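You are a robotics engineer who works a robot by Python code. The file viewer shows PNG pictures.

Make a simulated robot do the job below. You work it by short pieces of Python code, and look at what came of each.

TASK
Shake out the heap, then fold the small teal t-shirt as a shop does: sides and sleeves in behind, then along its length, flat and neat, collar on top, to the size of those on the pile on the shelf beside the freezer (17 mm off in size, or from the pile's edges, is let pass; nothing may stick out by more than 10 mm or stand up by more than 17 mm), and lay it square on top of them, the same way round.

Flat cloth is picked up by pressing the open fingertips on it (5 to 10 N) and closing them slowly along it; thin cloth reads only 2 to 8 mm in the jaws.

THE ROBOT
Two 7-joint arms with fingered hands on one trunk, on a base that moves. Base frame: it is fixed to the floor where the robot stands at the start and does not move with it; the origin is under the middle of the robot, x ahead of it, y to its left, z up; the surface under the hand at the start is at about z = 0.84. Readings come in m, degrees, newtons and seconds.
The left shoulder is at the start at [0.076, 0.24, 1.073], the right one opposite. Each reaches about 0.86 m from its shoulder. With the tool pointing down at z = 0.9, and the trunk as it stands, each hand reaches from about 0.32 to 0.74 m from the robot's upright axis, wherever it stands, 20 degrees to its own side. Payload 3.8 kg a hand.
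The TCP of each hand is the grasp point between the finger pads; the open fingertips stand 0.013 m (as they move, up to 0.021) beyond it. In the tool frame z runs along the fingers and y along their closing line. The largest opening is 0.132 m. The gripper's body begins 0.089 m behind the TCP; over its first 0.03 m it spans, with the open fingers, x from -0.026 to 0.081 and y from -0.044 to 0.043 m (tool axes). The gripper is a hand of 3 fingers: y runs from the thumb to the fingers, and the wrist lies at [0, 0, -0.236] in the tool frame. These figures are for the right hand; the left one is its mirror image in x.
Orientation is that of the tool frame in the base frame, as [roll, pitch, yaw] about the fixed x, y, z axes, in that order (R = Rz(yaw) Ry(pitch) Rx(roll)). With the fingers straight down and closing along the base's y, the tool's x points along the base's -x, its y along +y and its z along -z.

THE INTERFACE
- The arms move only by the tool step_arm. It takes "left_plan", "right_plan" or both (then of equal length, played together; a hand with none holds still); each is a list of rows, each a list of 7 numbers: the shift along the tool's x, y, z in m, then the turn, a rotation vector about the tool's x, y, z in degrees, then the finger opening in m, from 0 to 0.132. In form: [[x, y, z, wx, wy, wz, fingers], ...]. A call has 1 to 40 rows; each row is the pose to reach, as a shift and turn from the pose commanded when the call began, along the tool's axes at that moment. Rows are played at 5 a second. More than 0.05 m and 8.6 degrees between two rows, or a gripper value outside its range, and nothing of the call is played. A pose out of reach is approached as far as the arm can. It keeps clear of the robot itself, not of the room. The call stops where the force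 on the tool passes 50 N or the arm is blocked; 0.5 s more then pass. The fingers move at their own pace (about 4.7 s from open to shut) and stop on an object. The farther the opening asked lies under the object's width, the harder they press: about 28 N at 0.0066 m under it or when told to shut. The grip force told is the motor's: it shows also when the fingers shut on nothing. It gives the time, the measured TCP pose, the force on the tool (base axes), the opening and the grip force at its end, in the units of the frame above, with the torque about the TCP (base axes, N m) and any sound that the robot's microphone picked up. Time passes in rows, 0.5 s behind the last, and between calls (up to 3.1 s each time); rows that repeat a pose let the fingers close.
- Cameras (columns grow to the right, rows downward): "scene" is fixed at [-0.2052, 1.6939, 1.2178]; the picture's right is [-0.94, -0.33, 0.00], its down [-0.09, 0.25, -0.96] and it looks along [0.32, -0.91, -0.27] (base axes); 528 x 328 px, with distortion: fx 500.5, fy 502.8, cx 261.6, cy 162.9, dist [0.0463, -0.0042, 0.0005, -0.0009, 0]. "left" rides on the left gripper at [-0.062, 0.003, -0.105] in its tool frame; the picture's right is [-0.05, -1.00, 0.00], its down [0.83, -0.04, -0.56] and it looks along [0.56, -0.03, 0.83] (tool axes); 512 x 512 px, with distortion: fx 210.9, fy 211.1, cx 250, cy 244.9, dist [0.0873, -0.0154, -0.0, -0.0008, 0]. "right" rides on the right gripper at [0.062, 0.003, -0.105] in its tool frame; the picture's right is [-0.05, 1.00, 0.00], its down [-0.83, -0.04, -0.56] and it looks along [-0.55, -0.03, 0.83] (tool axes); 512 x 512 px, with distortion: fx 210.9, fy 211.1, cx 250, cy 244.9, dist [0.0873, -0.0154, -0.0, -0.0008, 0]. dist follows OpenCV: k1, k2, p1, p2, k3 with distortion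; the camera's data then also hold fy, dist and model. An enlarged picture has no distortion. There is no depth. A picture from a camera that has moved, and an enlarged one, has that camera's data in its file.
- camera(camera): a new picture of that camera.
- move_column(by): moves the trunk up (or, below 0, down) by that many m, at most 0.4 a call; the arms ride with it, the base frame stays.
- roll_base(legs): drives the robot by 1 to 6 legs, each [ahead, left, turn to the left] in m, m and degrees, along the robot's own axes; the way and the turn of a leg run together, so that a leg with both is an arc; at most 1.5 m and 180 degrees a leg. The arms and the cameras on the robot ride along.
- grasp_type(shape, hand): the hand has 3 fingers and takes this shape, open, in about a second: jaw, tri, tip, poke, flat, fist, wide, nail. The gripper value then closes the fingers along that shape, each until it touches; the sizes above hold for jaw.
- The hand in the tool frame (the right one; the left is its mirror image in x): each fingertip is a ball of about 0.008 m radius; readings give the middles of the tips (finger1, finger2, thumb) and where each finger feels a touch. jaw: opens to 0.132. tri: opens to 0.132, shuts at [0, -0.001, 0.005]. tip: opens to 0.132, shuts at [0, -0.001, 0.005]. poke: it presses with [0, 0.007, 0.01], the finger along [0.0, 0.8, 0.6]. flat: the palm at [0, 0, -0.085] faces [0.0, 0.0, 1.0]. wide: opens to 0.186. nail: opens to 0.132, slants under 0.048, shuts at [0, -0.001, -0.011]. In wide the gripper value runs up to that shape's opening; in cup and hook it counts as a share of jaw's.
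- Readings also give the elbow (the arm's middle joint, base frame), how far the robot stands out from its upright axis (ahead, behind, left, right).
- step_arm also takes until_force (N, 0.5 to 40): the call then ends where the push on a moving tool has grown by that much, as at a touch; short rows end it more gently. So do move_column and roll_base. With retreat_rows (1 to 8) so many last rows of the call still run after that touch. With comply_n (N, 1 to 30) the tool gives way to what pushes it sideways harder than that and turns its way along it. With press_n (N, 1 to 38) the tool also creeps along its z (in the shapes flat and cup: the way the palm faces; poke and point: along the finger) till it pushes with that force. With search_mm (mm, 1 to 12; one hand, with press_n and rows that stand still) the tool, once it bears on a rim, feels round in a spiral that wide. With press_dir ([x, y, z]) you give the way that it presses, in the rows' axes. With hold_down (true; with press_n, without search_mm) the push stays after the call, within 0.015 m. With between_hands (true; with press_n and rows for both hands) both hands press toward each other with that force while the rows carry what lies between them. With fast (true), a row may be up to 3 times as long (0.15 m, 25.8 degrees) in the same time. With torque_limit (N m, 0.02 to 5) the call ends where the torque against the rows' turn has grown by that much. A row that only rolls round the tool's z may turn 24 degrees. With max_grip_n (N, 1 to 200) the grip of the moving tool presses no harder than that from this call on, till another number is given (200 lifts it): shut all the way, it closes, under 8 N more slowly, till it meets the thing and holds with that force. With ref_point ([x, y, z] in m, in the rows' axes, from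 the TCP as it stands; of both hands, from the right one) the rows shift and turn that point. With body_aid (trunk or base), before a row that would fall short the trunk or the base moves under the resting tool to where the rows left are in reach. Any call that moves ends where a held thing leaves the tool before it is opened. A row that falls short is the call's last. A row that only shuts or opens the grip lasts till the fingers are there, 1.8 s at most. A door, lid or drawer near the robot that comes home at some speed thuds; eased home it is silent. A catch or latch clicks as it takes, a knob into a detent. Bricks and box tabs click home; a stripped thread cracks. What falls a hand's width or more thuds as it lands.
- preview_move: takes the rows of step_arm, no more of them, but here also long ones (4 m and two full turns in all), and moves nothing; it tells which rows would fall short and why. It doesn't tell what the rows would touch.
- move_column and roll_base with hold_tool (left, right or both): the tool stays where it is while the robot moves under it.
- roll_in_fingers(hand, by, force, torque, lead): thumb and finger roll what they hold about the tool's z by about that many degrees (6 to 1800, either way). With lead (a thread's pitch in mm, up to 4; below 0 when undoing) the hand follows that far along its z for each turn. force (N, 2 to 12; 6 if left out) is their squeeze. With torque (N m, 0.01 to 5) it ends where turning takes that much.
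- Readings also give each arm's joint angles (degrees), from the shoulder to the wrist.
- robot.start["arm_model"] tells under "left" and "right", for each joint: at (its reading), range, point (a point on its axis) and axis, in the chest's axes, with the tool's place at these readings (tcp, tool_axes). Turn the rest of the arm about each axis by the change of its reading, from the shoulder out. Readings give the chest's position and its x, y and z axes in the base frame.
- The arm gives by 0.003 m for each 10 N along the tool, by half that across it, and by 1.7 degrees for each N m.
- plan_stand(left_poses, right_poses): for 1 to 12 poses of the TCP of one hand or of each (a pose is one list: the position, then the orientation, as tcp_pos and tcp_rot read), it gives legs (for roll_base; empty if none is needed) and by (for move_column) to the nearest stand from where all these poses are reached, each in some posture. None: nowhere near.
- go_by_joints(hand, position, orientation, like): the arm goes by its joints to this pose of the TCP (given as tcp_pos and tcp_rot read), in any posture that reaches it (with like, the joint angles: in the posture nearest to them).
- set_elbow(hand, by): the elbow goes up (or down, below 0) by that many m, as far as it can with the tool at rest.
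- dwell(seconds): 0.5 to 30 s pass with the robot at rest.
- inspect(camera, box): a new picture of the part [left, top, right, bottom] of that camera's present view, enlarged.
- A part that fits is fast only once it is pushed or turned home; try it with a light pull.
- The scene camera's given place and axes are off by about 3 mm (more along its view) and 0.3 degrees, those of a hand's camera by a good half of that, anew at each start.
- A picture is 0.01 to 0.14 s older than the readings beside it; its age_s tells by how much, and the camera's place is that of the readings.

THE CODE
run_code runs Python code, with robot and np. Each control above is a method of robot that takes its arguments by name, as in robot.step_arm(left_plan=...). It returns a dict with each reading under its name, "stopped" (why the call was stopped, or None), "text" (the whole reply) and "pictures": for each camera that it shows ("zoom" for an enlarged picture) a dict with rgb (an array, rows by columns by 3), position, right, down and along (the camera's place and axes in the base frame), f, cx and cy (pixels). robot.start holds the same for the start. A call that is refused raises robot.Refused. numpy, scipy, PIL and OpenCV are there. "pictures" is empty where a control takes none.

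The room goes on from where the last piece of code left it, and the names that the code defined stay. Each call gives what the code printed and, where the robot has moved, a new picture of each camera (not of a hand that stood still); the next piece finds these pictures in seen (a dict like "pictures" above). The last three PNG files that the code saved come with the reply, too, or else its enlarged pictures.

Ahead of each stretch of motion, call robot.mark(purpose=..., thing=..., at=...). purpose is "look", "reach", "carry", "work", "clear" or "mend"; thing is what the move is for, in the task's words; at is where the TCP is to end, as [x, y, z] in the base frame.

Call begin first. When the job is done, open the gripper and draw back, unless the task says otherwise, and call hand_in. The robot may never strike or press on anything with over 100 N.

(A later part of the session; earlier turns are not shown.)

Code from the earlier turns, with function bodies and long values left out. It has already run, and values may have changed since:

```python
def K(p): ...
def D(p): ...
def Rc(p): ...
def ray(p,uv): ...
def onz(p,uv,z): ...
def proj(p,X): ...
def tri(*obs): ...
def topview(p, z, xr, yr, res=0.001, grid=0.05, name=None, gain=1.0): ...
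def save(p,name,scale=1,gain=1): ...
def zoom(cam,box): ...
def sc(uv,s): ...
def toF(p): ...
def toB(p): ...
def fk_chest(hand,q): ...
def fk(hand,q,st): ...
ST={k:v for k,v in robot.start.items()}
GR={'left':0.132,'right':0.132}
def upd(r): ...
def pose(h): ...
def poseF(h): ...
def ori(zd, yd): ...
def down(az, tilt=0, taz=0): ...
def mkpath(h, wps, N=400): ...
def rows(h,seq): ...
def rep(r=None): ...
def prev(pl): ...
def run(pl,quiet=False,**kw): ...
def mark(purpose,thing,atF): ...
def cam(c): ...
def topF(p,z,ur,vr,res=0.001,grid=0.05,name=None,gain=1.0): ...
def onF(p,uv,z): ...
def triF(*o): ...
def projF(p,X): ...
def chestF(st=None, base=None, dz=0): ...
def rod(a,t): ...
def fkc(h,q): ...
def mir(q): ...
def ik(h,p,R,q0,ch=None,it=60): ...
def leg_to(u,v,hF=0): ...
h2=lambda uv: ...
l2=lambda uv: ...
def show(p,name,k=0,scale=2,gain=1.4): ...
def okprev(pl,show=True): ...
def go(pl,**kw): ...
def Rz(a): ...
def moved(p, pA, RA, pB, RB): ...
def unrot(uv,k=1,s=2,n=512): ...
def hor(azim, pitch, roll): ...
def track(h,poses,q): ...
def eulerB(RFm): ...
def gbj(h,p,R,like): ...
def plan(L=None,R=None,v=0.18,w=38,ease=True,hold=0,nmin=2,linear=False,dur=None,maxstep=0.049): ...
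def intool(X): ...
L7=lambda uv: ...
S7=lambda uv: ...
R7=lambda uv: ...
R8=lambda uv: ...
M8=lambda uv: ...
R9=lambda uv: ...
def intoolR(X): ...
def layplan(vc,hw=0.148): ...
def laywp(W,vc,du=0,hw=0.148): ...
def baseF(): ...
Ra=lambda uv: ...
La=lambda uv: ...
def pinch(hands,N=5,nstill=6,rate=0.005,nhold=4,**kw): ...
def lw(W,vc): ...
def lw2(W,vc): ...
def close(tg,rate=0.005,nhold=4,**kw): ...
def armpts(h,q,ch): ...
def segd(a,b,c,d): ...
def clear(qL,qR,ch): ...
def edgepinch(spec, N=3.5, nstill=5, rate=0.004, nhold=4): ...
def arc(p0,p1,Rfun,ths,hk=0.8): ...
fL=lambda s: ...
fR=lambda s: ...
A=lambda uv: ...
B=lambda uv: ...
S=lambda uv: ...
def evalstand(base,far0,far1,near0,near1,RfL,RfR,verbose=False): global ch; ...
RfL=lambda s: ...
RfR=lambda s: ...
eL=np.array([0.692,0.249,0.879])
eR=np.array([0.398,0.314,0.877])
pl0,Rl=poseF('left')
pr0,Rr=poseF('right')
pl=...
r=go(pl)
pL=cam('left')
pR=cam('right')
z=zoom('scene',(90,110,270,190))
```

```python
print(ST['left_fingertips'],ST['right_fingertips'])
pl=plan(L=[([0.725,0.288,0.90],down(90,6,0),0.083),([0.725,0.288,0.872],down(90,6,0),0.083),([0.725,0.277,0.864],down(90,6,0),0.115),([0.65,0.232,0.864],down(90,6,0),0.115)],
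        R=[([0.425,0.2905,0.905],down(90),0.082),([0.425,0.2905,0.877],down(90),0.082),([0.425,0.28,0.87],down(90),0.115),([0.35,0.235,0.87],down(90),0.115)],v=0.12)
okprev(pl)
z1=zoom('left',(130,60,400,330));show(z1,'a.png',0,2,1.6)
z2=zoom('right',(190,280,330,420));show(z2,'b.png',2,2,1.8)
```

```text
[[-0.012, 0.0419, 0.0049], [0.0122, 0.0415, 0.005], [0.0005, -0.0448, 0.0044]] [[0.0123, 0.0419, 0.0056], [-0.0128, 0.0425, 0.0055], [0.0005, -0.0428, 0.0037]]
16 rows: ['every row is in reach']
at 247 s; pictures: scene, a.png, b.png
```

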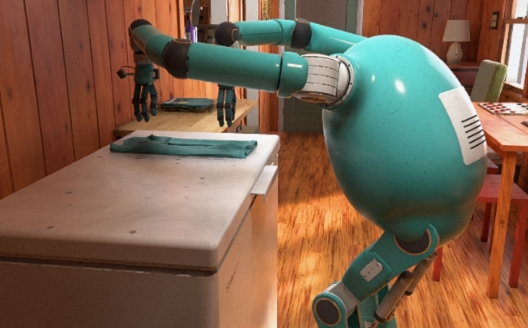

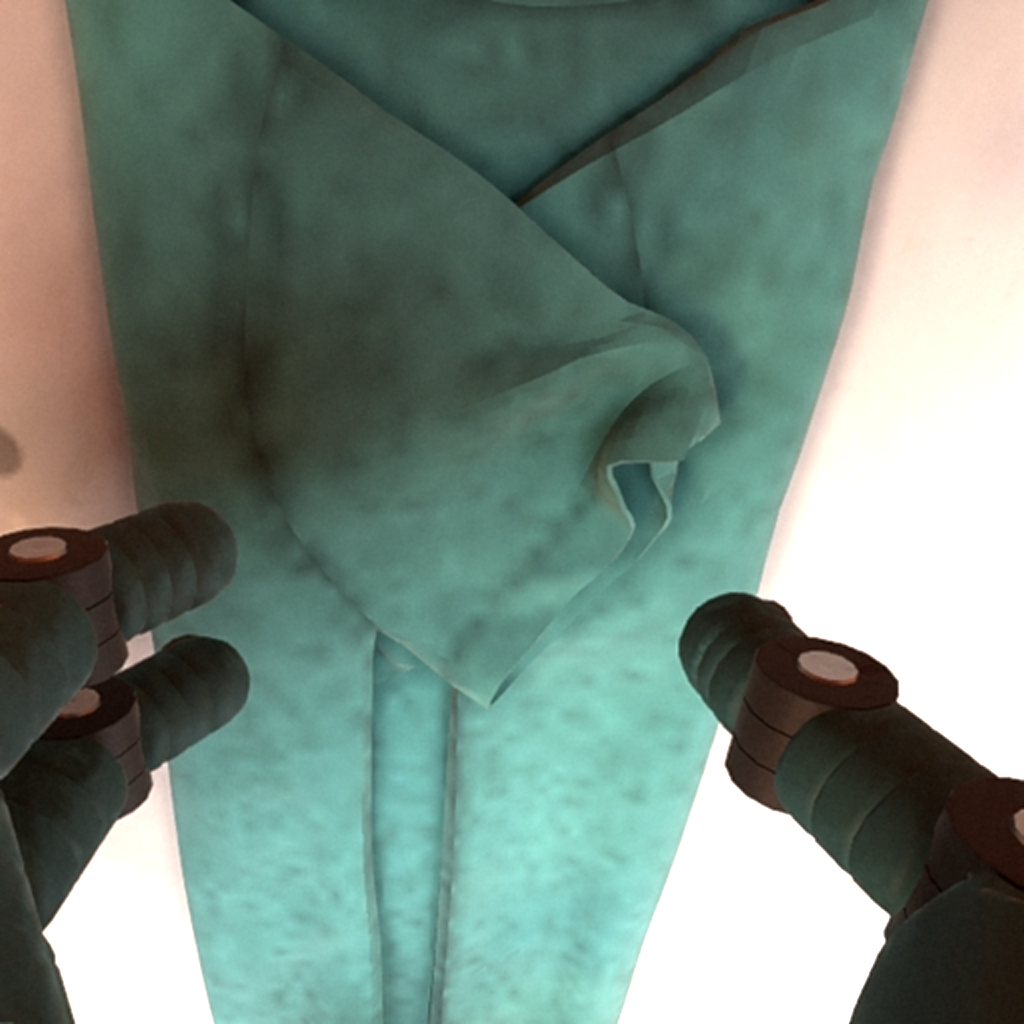

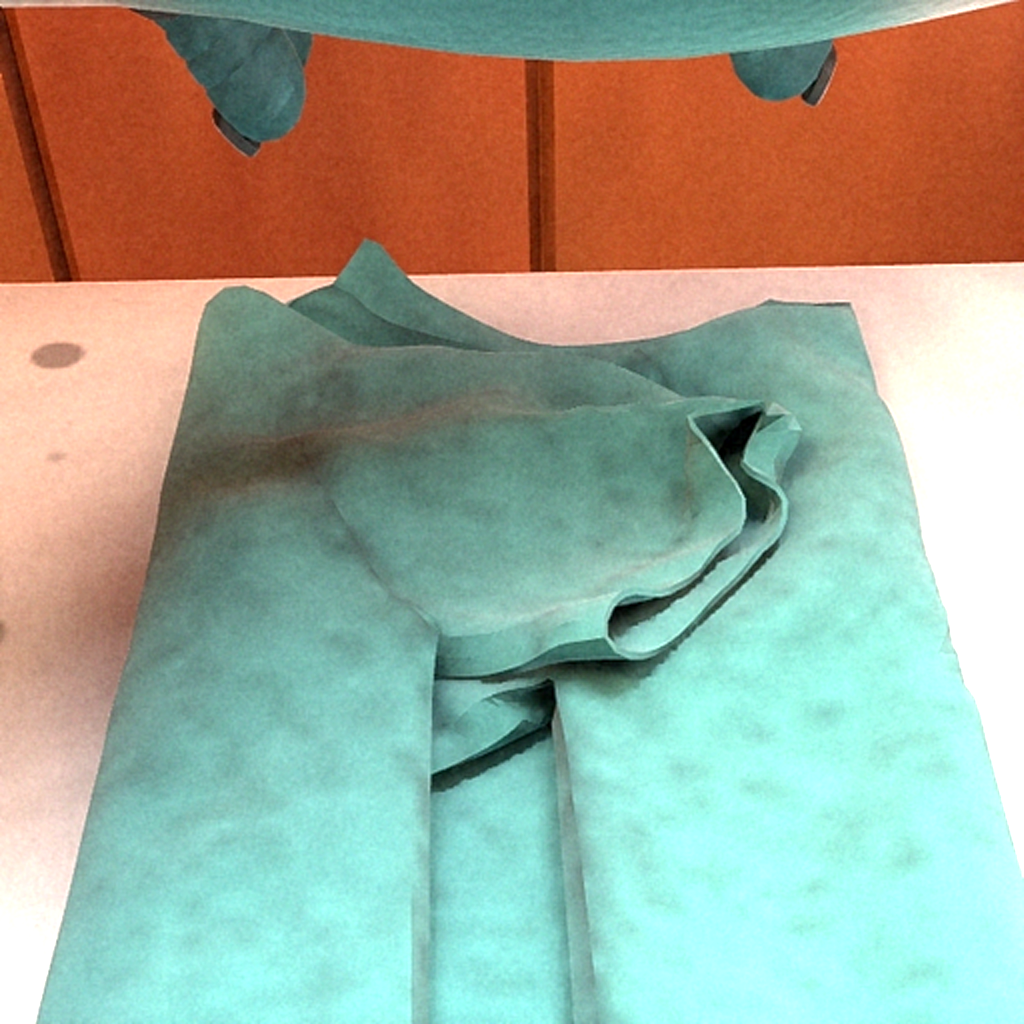

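```python
mark('work','ease the side folds of the t-shirt out to the width of the pile',[0.725,0.278,0.866])
RL=down(90,4,0);RR=down(90)
pl=plan(L=[([0.720,0.288,0.91],RL,0.083),([0.725,0.288,0.870],RL,0.083)],R=[([0.426,0.2905,0.912],RR,0.082),([0.425,0.2905,0.875],RR,0.082)],v=0.1)
r=go(pl)
def pressmove(spec,N=3,nstill=5,n=8,nhold=1,**kw):
    # spec: hand -> (shift, opening)
    pl={}
    for h,(sh,g1) in spec.items():
        p,R=poseF(h);g0=GR[h];sh=np.array(sh,float)
        ss=[0.5-0.5*np.cos(np.pi*(i+1)/n) for i in range(n)]
        ss=[0.5*s+0.5*(i+1)/n for i,s in enumerate(ss)]
        pl[h]=[(p,R,g0)]*nstill+[(p+sh*s,R,g0+(g1-g0)*s) for s in ss]+[(p+sh,R,g1)]*nhold
    return run(pl,press_n=N,**kw)
r=pressmove({'left':([0,-0.006,0],0.101),'right':([0,-0.006,0],0.100)},N=2.5,nstill=6,n=6)
print(ST.get('left_touch'),ST.get('right_touch'))
pL=cam('left');pR=cam('right')
topF(pL,0.854,(0.33,0.83),(0.13,0.47),0.0005,0.02,'a.png',1.3)
topF(pR,0.8595,(0.30,0.80),(0.13,0.47),0.0005,0.02,'b.png',1.1)
z=zoom('scene',(90,110,270,190));show(z,'c.png',0,2,1.4)
```

```text
left F [0.7249 0.2879 0.8701] z [ 0.07  0.   -1.  ] y [-0.  1.  0.] w 0.081 ff 0.0 f [-0.2, -0.2, 0.8] q [104.8, 60.1, -69.0, 56.8, -92.6, 89.6, -40.3]
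right F [0.4253 0.2906 0.8751] z [ 0. -0. -1.] y [ 0.  1. -0.] w 0.0814 ff 0.1 f [-0.2, -0.6, 0.1] q [130.7, 9.8, -84.9, 74.1, 103.9, -81.5, -28.8]
stopped: None t 249.2
left F [0.725  0.2825 0.8653] z [ 0.07  0.   -1.  ] y [-0.  1.  0.] w 0.1014 ff 0.2 f [0.0, -0.2, 1.4] q [104.7, 58.9, -69.2, 55.7, -92.9, 89.2, -40.3]
right F [0.4254 0.2852 0.871 ] z [ 0.  0. -1.] y [0. 1. 0.] w 0.094 ff 10.1 f [-0.3, 0.3, 4.7] q [129.9, 10.7, -85.0, 75.1, 103.3, -81.0, -28.8]
stopped: None t 252.7
[[-0.0149, 0.0048, 0.012], None, None] [None, [-0.0109, 0.0041, 0.0116], None]
at 254 s; pictures: scene, right, left, a.png, b.png, c.png
```

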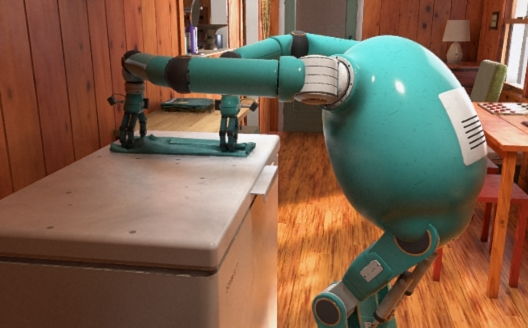

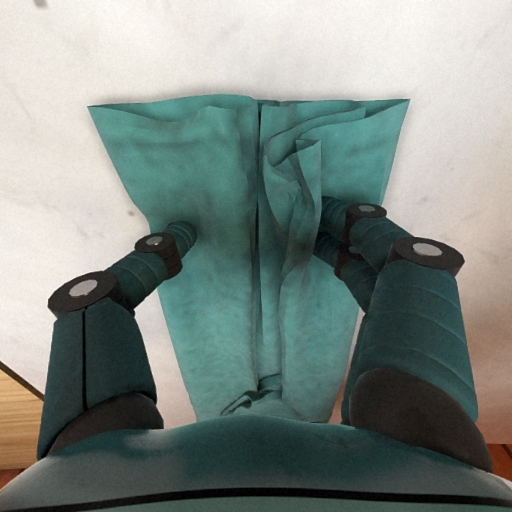

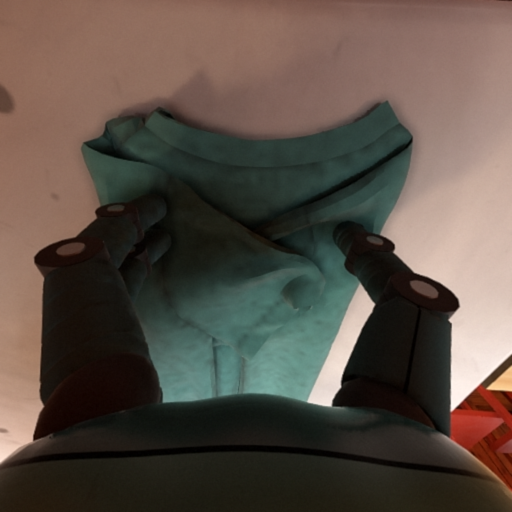

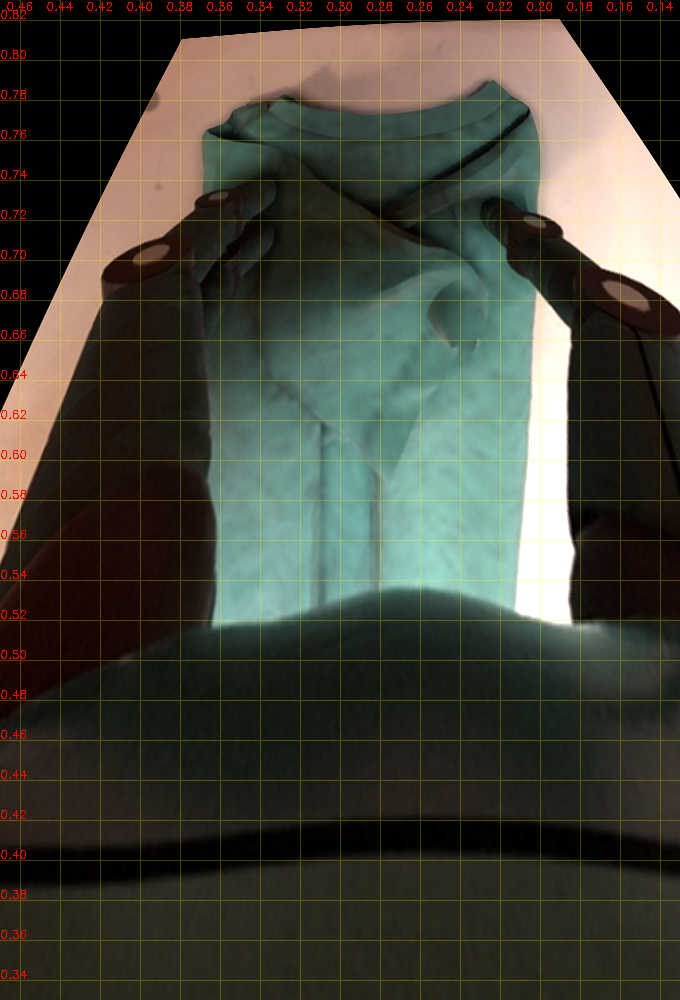

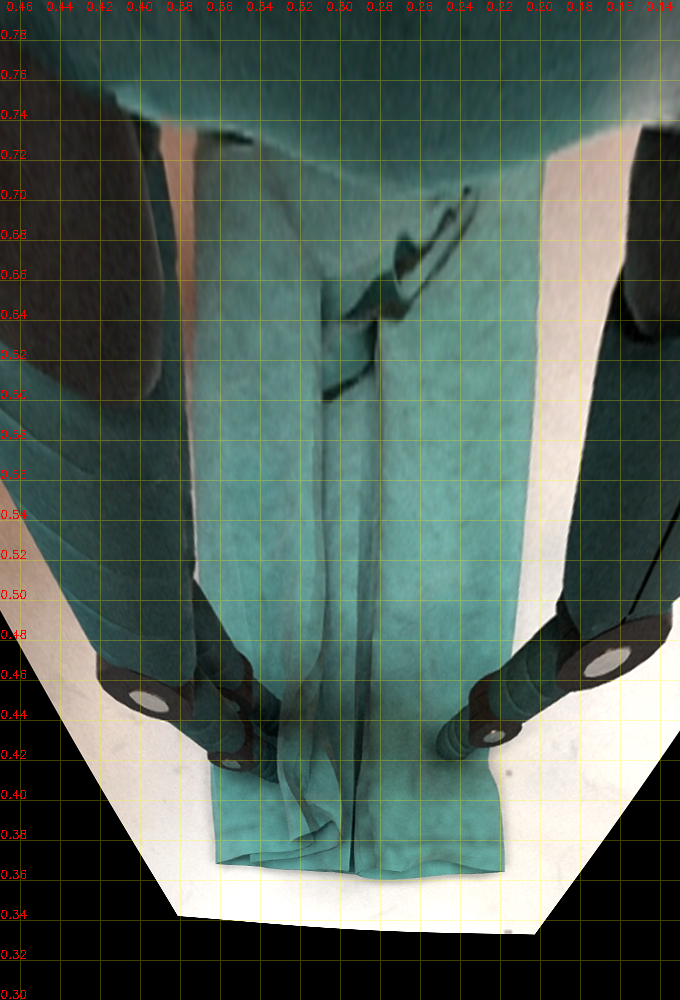

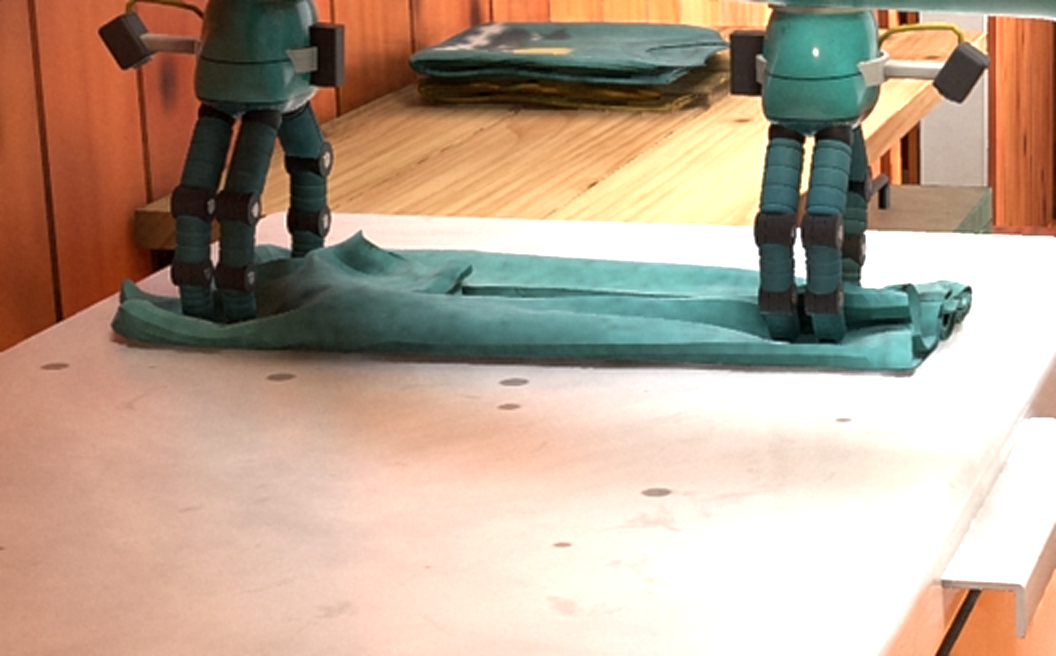

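```python
print(r['text'])
c_=robot.camera(camera='right');print(c_['text'][:1500])
z2=zoom('right',(60,60,440,440));show(z2,'b.png',2,2,1.3)
```

```text
time_s: 252.7
left_tcp_pos: [0.6628, 0.4076, 0.8653]
left_tcp_rot: [179.8, 4.0, -169.7]
left_contact_force: [0.0, -0.2, 1.4]
left_ft_torque: [0.01, -0.01, -0.01]
left_grip_width: 0.1014
left_finger_force: 0.2
left_shape: jaw
left_fingertips: [[-0.0118, 0.0579, 0.0061], [0.012, 0.0596, 0.0051], [-0.0002, -0.0597, 0.0048]]
left_joint angles: [104.7, 58.9, -69.2, 55.7, -92.9, 89.2, -40.3]
left_elbow: [0.399, 0.5699, 1.092]
right_tcp_pos: [0.3675, 0.3567, 0.871]
right_tcp_rot: [179.8, 0.1, -169.9]
right_contact_force: [-0.3, 0.3, 4.7]
right_ft_torque: [0.24, -0.02, 0.01]
right_grip_width: 0.094
right_finger_force: 10.1
right_shape: jaw
right_fingertips: [[0.0124, 0.0495, 0.0064], [-0.0115, 0.0492, 0.0067], [-0.0001, -0.0425, 0.005]]
right_joint angles: [129.9, 10.7, -85.0, 75.1, 103.3, -81.0, -28.8]
right_elbow: [0.2461, 0.0849, 1.146]
left joints allow a turn about the tool's z of: [130.0, -210.0]
right joints allow a turn about the tool's z of: [230.0, -140.0]
trunk travel left (down, up): [-0.382, 0.1]
robot x, y, heading: [-0.0785, 0.3124, -19.2]
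stands out: [0.74, 0.28, 0.46, 0.31]
chest position: [-0.0406, 0.3008, 1.0803]
chest axes: [[0.8481, -0.2948, -0.4402], [0.3284, 0.9445, 0.0001], [0.4158, -0.1446, 0.8979]]
stops so far: 1
taken
at 254 s; pictures: b.png
```

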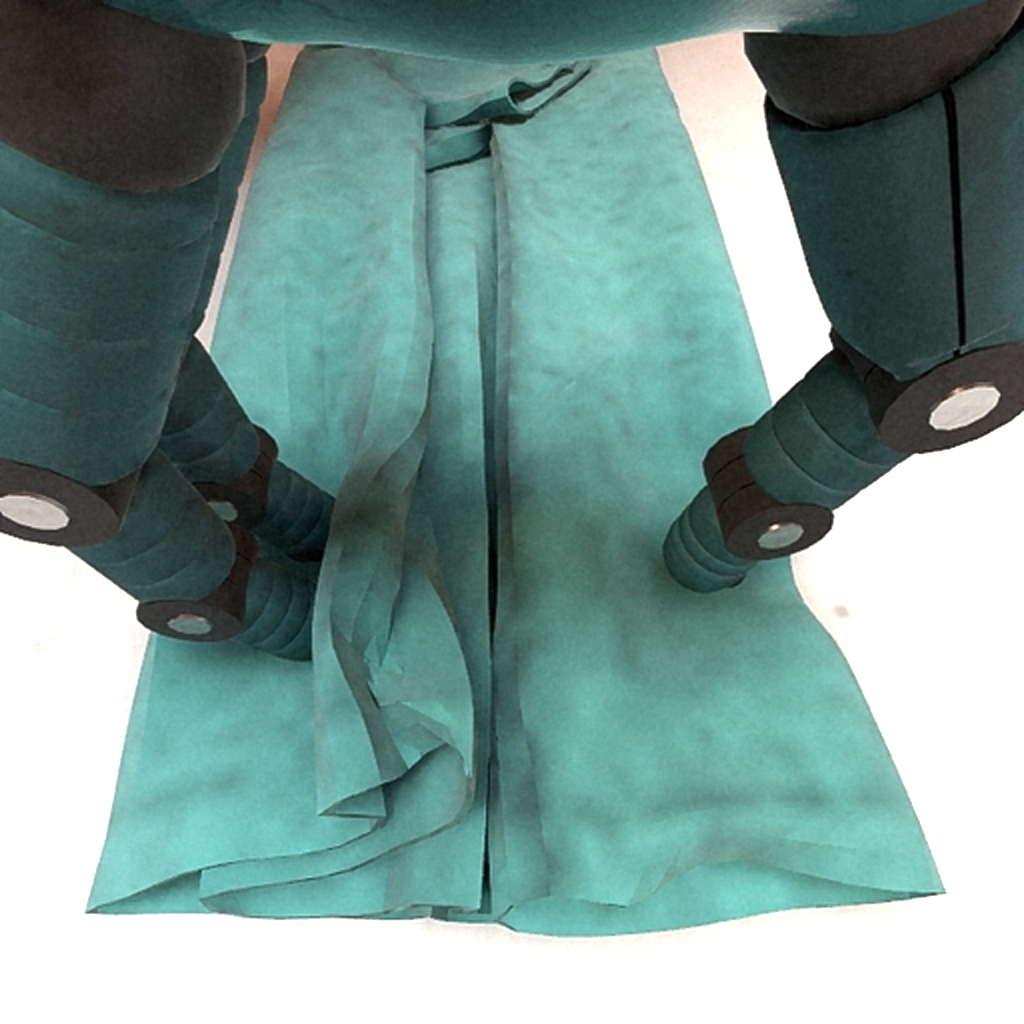

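```python
r=upd(robot.dwell(seconds=0.5));print(r['text'])
```

```text
time_s: 254.1
left_tcp_pos: [0.6629, 0.4077, 0.8653]
left_tcp_rot: [179.7, 4.0, -169.7]
left_contact_force: [-0.2, -0.2, 1.6]
left_mean force: [-0.19, -0.17, 1.55]
left_ft_torque: [0.05, 0.01, 0.0]
left_grip_width: 0.1014
left_finger_force: 0.0
left_shape: jaw
left_fingertips: [[-0.0118, 0.0579, 0.0061], [0.0122, 0.0575, 0.005], [-0.0002, -0.0597, 0.0048]]
left_joint angles: [104.7, 58.9, -69.2, 55.7, -92.9, 89.3, -40.3]
left_elbow: [0.399, 0.5699, 1.092]
right_tcp_pos: [0.3674, 0.3565, 0.87]
right_tcp_rot: [179.9, 0.1, -169.9]
right_contact_force: [-0.2, 0.4, 2.8]
right_mean force: [-0.25, 0.24, 2.7]
right_ft_torque: [0.13, -0.04, 0.01]
right_grip_width: 0.0662
right_finger_force: 0.4
right_shape: jaw
right_fingertips: [[0.0124, 0.0425, 0.0048], [-0.0115, 0.0443, 0.0045], [0.0004, -0.0407, 0.0039]]
right_joint angles: [129.8, 10.7, -85.1, 75.1, 103.2, -81.0, -28.8]
right_elbow: [0.246, 0.0849, 1.1451]
trunk travel left (down, up): [-0.382, 0.1]
robot x, y, heading: [-0.0785, 0.3124, -19.2]
stands out: [0.74, 0.28, 0.46, 0.31]
chest position: [-0.0404, 0.3007, 1.0803]
chest axes: [[0.848, -0.2948, -0.4404], [0.3284, 0.9445, 0.0001], [0.416, -0.1447, 0.8978]]
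stops so far: 1
at 254 s; pictures: scene
```

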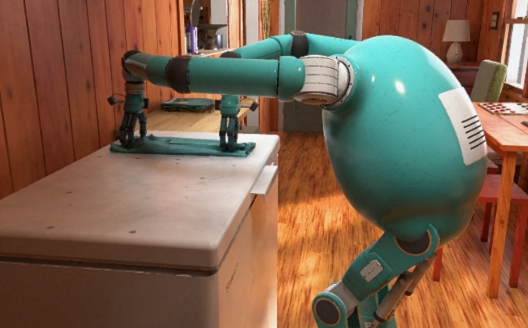

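```python
GR['right']=0.067
mark('mend','pleat at the hem of the t-shirt',[0.425,0.281,0.8715])
pl0,Rl=poseF('left');pr0,Rr=poseF('right')
n=10
pl={'left':[(pl0+np.array([0,-0.005*(i+1)/n,0]),Rl,0.101+0.018*(i+1)/n) for i in range(n)],
    'right':[(pr0+np.array([0,-0.004*(i+1)/n,0.0013]),Rr,0.067+0.045*(i+1)/n) for i in range(n)]}
r=run(pl);print(ST['left_fingertips'],ST['right_fingertips'])
pL=cam('left');pR=cam('right')
topF(pL,0.854,(0.33,0.83),(0.13,0.47),0.0005,0.02,'a.png',1.3)
topF(pR,0.8595,(0.30,0.80),(0.13,0.47),0.0005,0.02,'b.png',1.1)
z=zoom('scene',(90,110,270,190));show(z,'c.png',0,2,1.4)
```

```text
left F [0.725  0.2773 0.8651] z [ 0.07  0.01 -1.  ] y [-0.    1.    0.01] w 0.121 ff 0.1 f [-0.1, -0.4, 1.4] q [105.0, 58.1, -69.3, 54.8, -93.0, 89.3, -40.3]
right F [0.4254 0.2805 0.8709] z [ 0. -0. -1.] y [ 0.  1. -0.] w 0.1092 ff 0.0 f [-0.5, -0.6, 0.5] q [129.8, 11.2, -85.1, 75.5, 103.2, -81.3, -28.9]
stopped: None t 258.0
[[-0.012, 0.0671, 0.0056], [0.0116, 0.0693, 0.0047], [0.0007, -0.0685, 0.0056]] [[0.0125, 0.0629, 0.0043], [-0.0121, 0.0641, 0.0054], [0.0004, -0.0652, 0.004]]
at 258 s; pictures: scene, right, left, a.png, b.png, c.png
```

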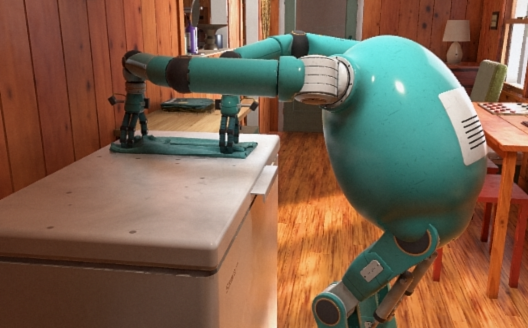

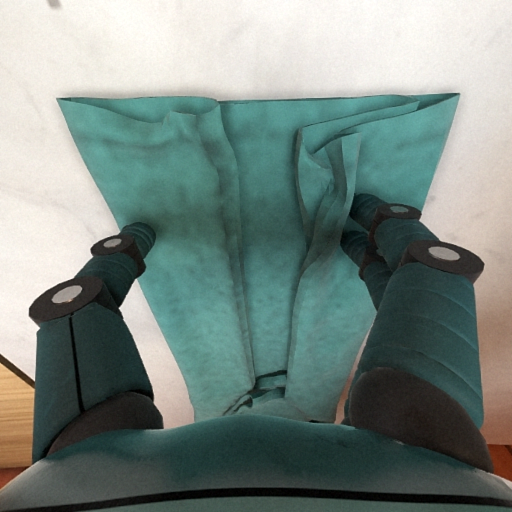

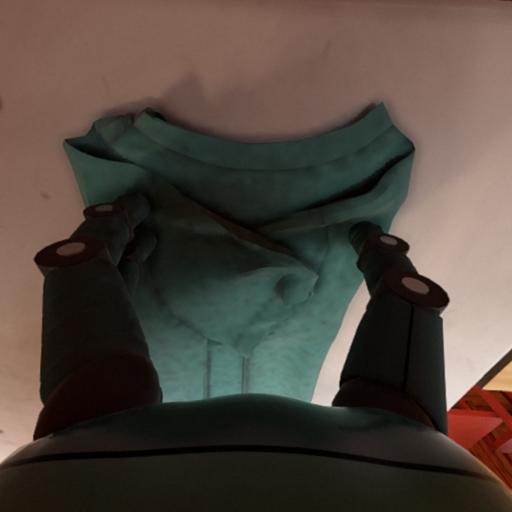

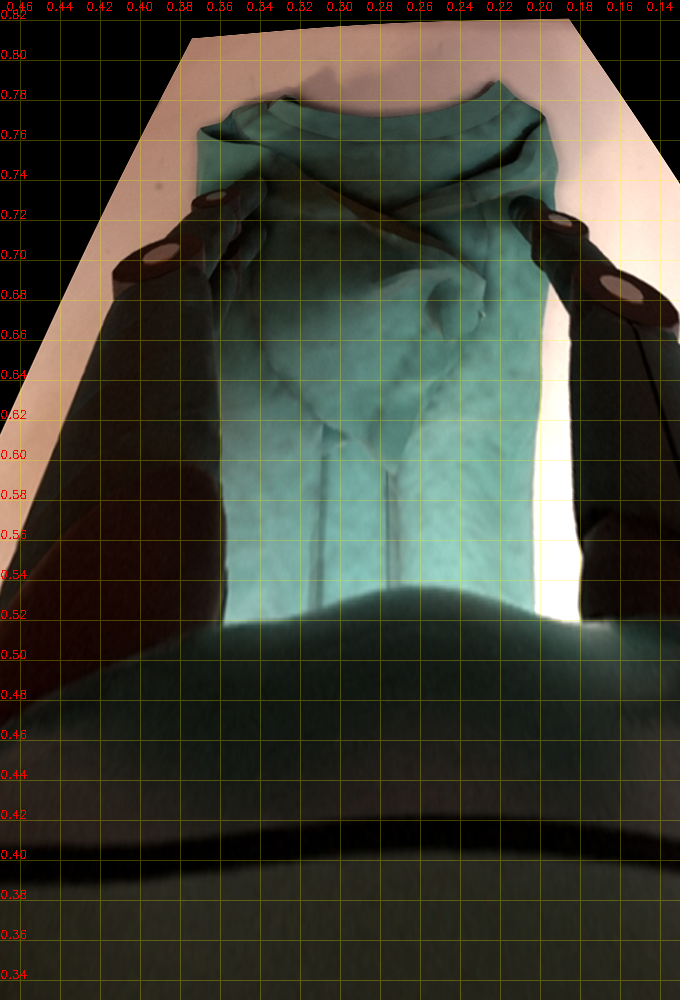

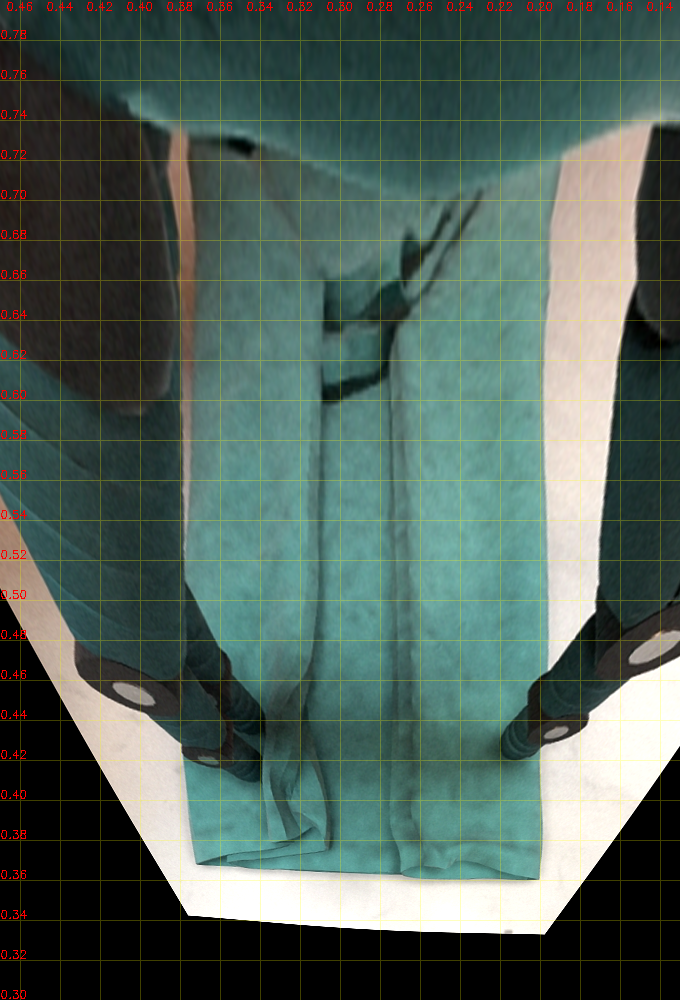

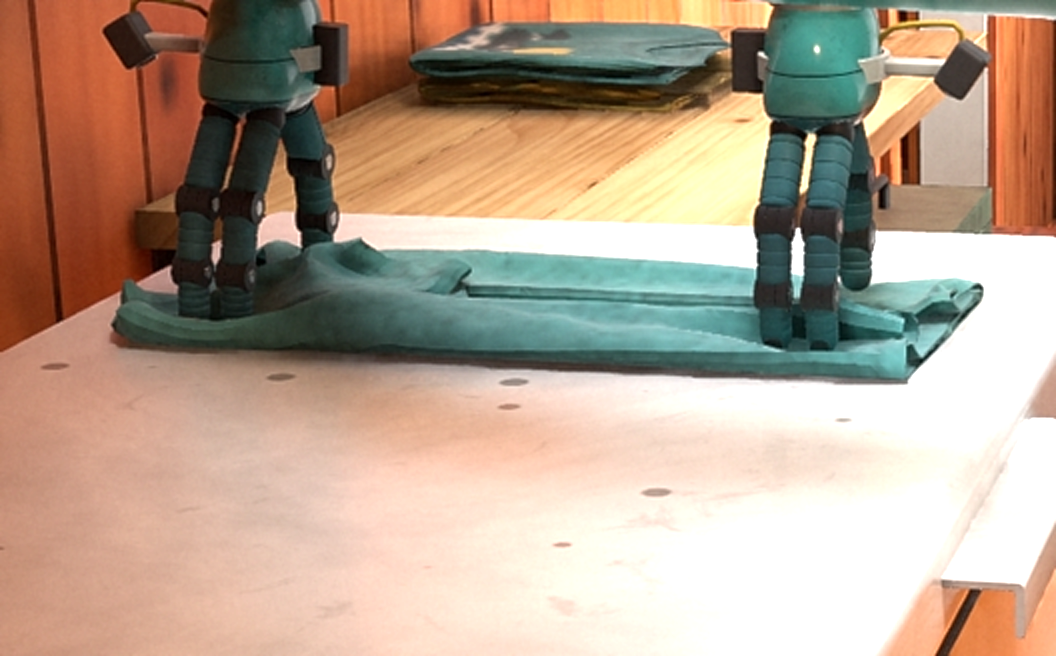

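```python
mark('work','draw the folded strip of the t-shirt within reach',[0.649,0.237,0.864])
pl0,Rl=poseF('left');pr0,Rr=poseF('right')
SL=np.array([-0.076,-0.040,0]);dz=np.array([0,0,-0.0015]);pl00=pl0.copy();pr00=pr0.copy()
pl=plan(L=[(pl0+dz,Rl,0.124),(pl0+dz+SL*0.45,Rl,0.124)],R=[(pr0+dz,Rr,0.115),(pr0+dz+SL*0.45,Rr,0.115)],v=0.04,dur=[0.4,0],linear=True)
r=go(pl);print(ST['left_fingertips'],ST['right_fingertips'])
pL=cam('left');pR=cam('right')
topF(pL,0.854,(0.33,0.83),(0.10,0.44),0.0005,0.02,'a.png',1.3)
topF(pR,0.8595,(0.26,0.76),(0.10,0.44),0.0005,0.02,'b.png',1.1)
z=zoom('scene',(100,110,280,190));show(z,'c.png',0,2,1.4)
```

```text
left F [0.6913 0.2596 0.8642] z [ 0.07  0.   -1.  ] y [-0.  1.  0.] w 0.1251 ff 0.0 f [0.3, 0.2, 2.3] q [104.1, 60.1, -68.9, 65.6, -92.8, 89.6, -31.7]
right F [0.3906 0.2628 0.8694] z [ 0.  0. -1.] y [0. 1. 0.] w 0.1158 ff 0.2 f [0.0, 0.2, 2.4] q [128.9, 17.4, -85.0, 88.0, 101.8, -79.9, -22.6]
stopped: None t 260.9
[[-0.012, 0.0705, 0.0048], [0.0123, 0.0707, 0.0061], [0.0003, -0.0717, 0.0041]] [[0.0115, 0.0664, 0.0067], [-0.0121, 0.0655, 0.005], [-0.0005, -0.0667, 0.0039]]
at 261 s; pictures: scene, right, left, a.png, b.png, c.png
```

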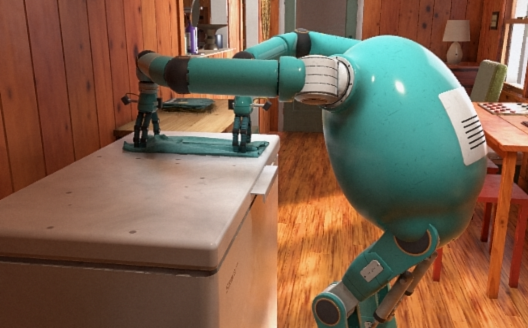

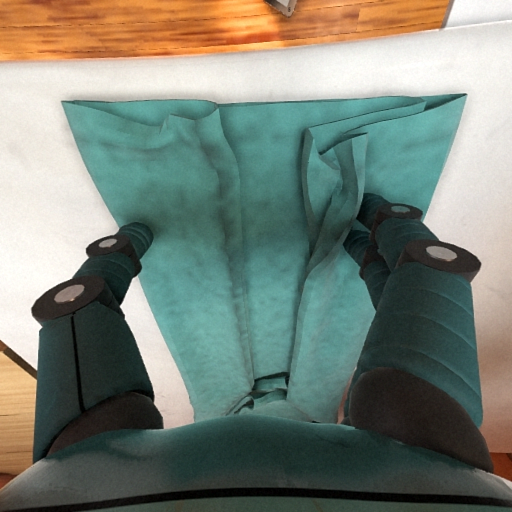

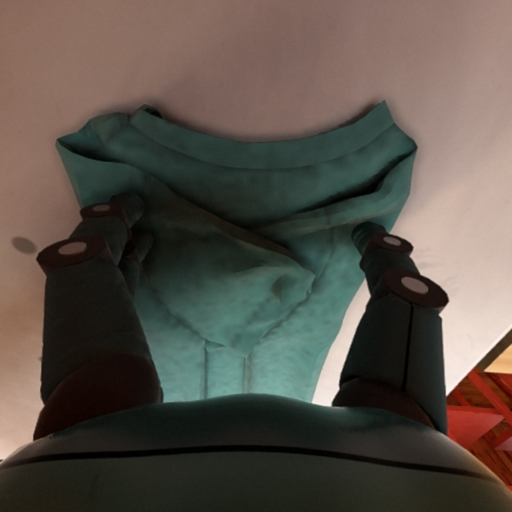

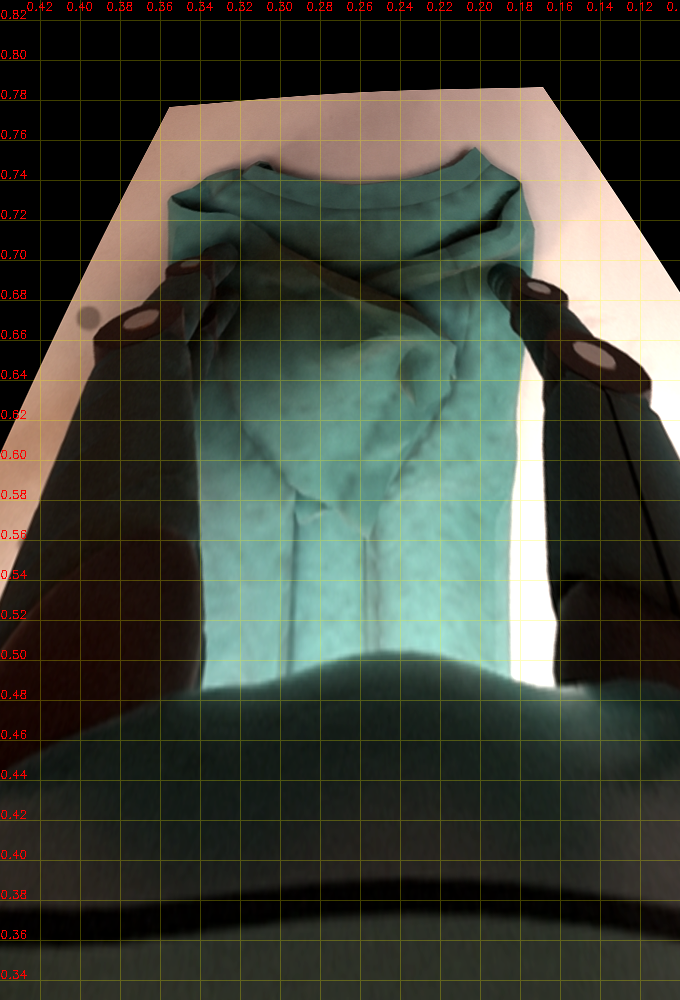

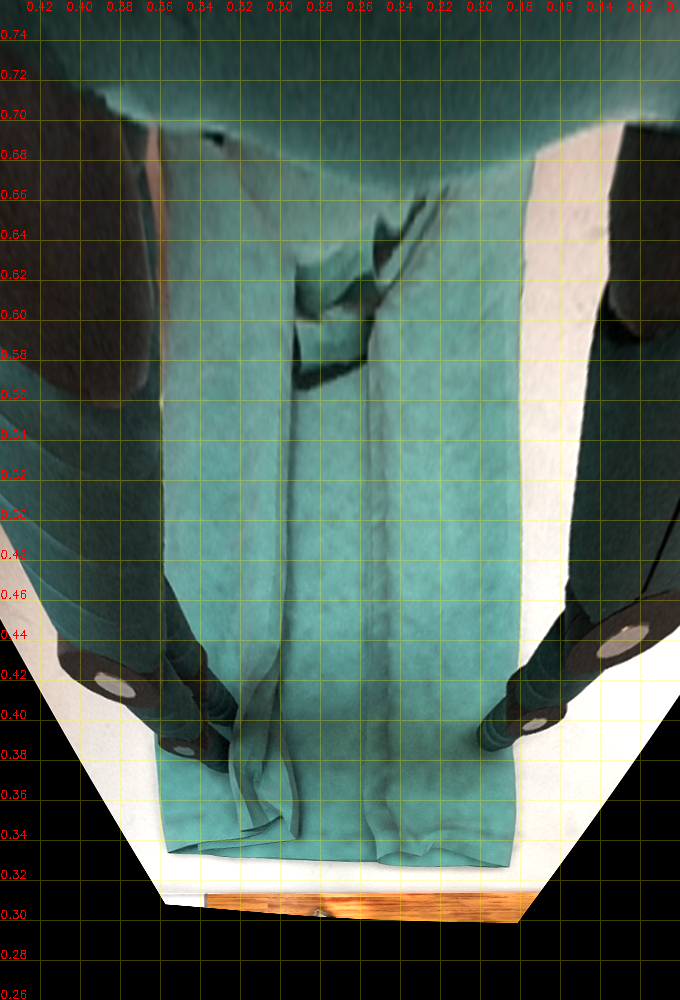

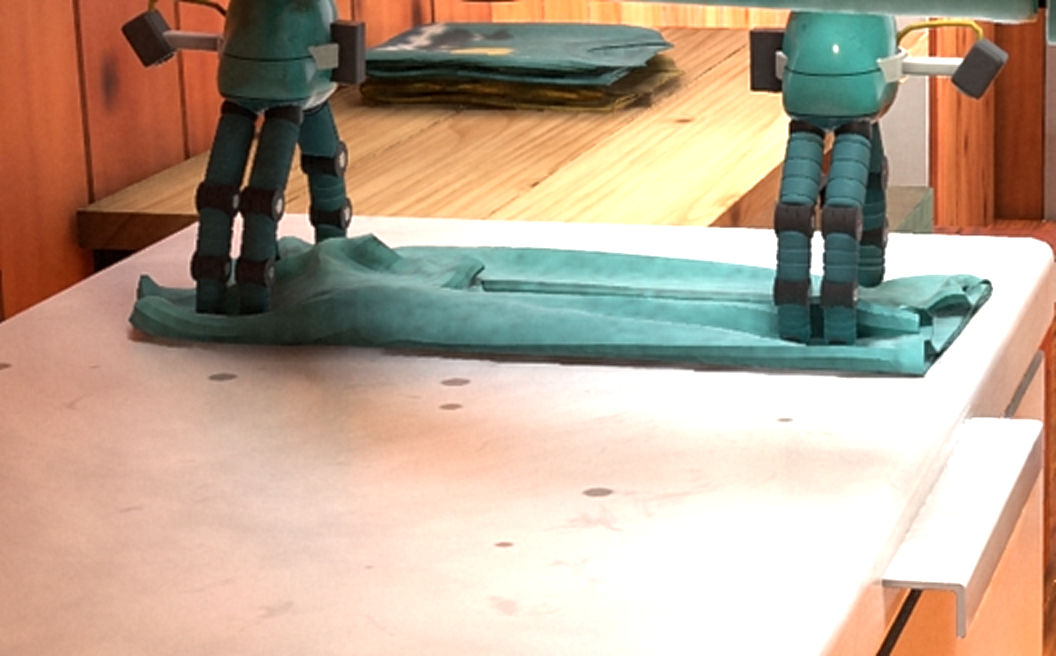

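```python
pl=plan(L=[(pl00+dz+SL,Rl,0.124)],R=[(pr00+dz+SL,Rr,0.115)],v=0.045,linear=True)
r=go(pl);print(ST['left_fingertips'],ST['right_fingertips'])
pL=cam('left');pR=cam('right')
topF(pL,0.854,(0.33,0.83),(0.08,0.42),0.0005,0.02,'a.png',1.3)
topF(pR,0.8595,(0.24,0.74),(0.08,0.42),0.0005,0.02,'b.png',1.1)
z=zoom('scene',(120,110,300,190));show(z,'c.png',0,2,1.4)
```

```text
left F [0.6485 0.2376 0.8634] z [ 0.07  0.   -1.  ] y [0. 1. 0.] w 0.124 ff 0.1 f [0.5, 0.0, 3.4] q [103.5, 60.9, -68.6, 76.0, -92.8, 89.9, -22.2]
right F [0.35   0.2401 0.8701] z [ 0. -0. -1.] y [0. 1. 0.] w 0.1158 ff 0.0 f [0.2, 0.3, 1.6] q [128.9, 24.1, -85.7, 100.8, 101.2, -77.9, -16.7]
stopped: None t 262.9
[[-0.012, 0.0705, 0.0048], [0.0122, 0.0701, 0.0049], [0.0003, -0.0717, 0.0041]] [[0.0123, 0.0649, 0.0048], [-0.0126, 0.0662, 0.0054], [-0.0005, -0.0667, 0.0039]]
at 263 s; pictures: scene, right, left, a.png, b.png, c.png
```

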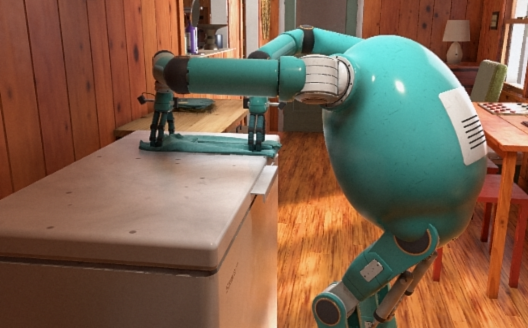

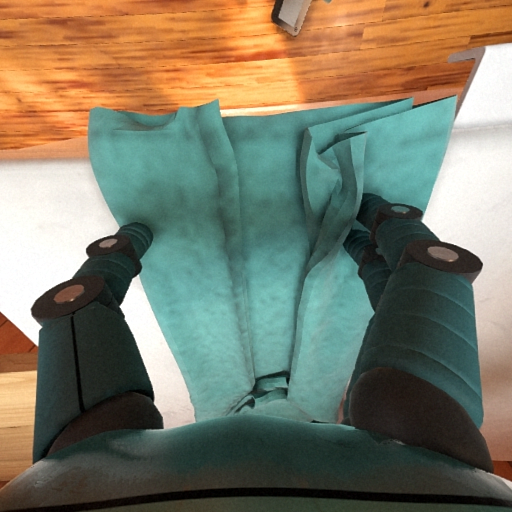

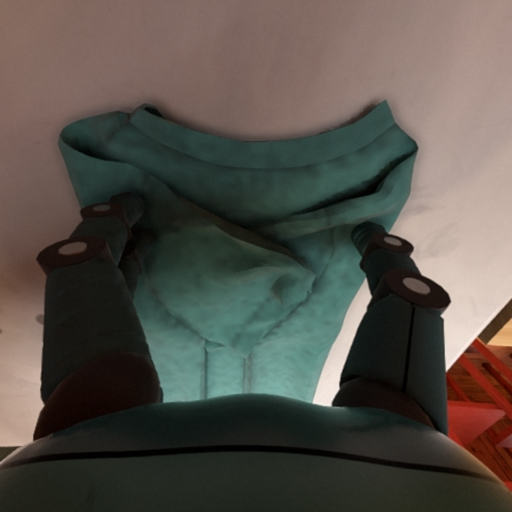

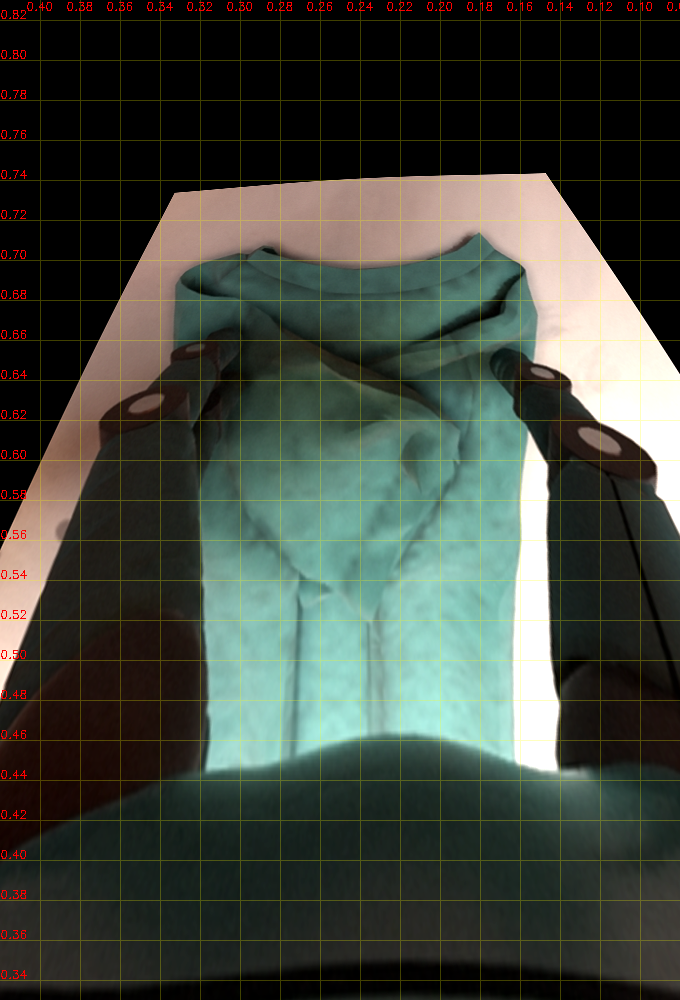

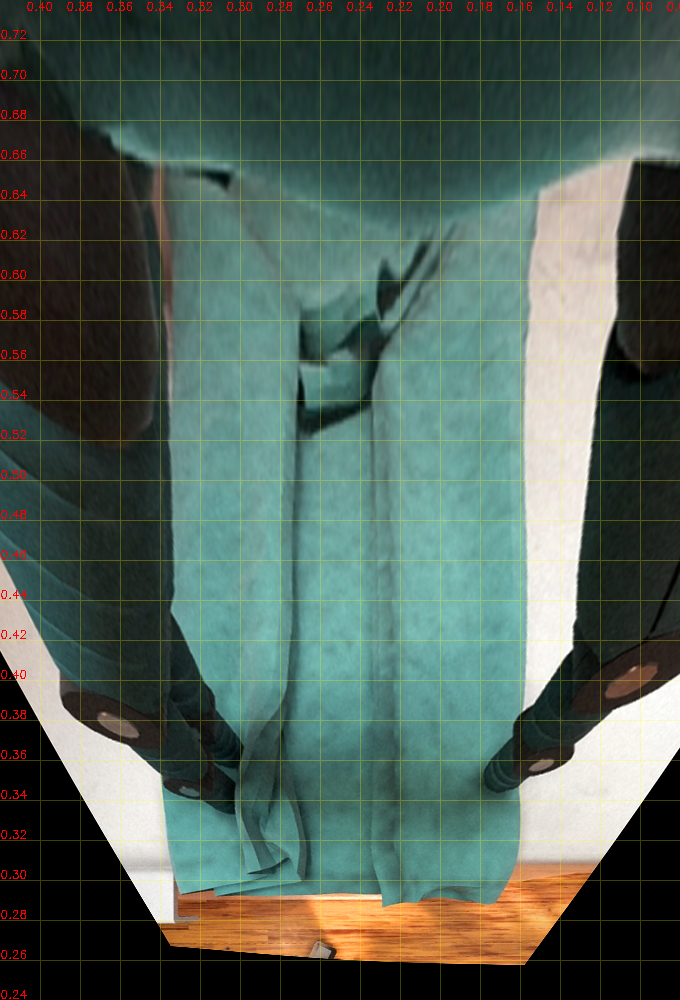

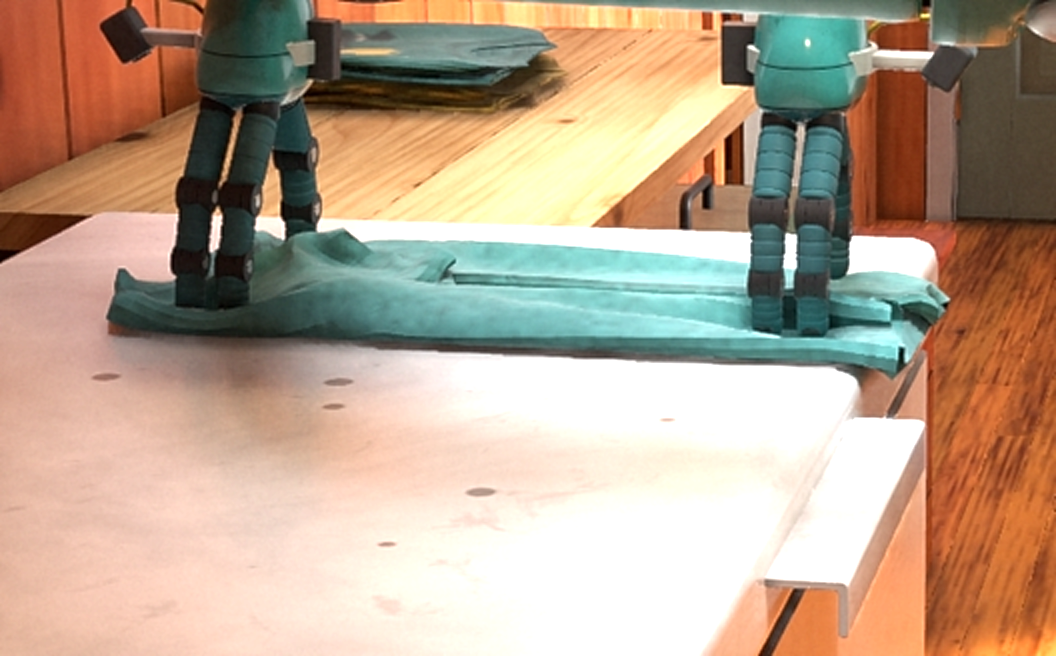

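```python
pl0,Rl=poseF('left');pr0,Rr=poseF('right')
s6=np.array([-0.006,0,0])
pl=plan(L=[(pl0+s6,Rl,0.124),(pl0+s6+[0,0,0.012],Rl,0.124),(pl0+s6+[0,0.004,0.045],Rl,0.10),([0.645,0.26,0.95],down(100,3,0),0.07)],
        R=[(pr0+s6,Rr,0.115),(pr0+s6+[0,0,0.008],Rr,0.115),(pr0+s6+[0,-0.02,0.009],Rr,0.082),([0.37,0.215,0.95],down(100),0.06)],v=0.08,dur=[0.4,0.4,0.8,0.8])
r=go(pl)
pL=cam('left');pR=cam('right')
topF(pL,0.854,(0.26,0.76),(0.08,0.42),0.0005,0.02,'a.png',1.3)
topF(pR,0.8595,(0.24,0.74),(0.08,0.42),0.0005,0.02,'b.png',1.1)
z=zoom('scene',(120,110,300,190));show(z,'c.png',0,2,1.4)
```

```text
left F [0.6443 0.2595 0.9499] z [ 0.06 -0.   -1.  ] y [-0.17  0.98 -0.01] w 0.071 ff 0.1 f [0.1, 0.1, 0.7] q [109.5, 65.3, -65.5, 76.9, -88.3, 98.7, -13.6]
right F [0.37   0.2157 0.9499] z [-0.01 -0.   -1.  ] y [-0.18  0.98  0.  ] w 0.0514 ff 0.1 f [-0.3, -0.5, 0.4] q [132.6, 28.2, -79.3, 95.0, 108.0, -86.6, -34.9]
stopped: None t 266.9
at 267 s; pictures: scene, right, left, a.png, b.png, c.png
```

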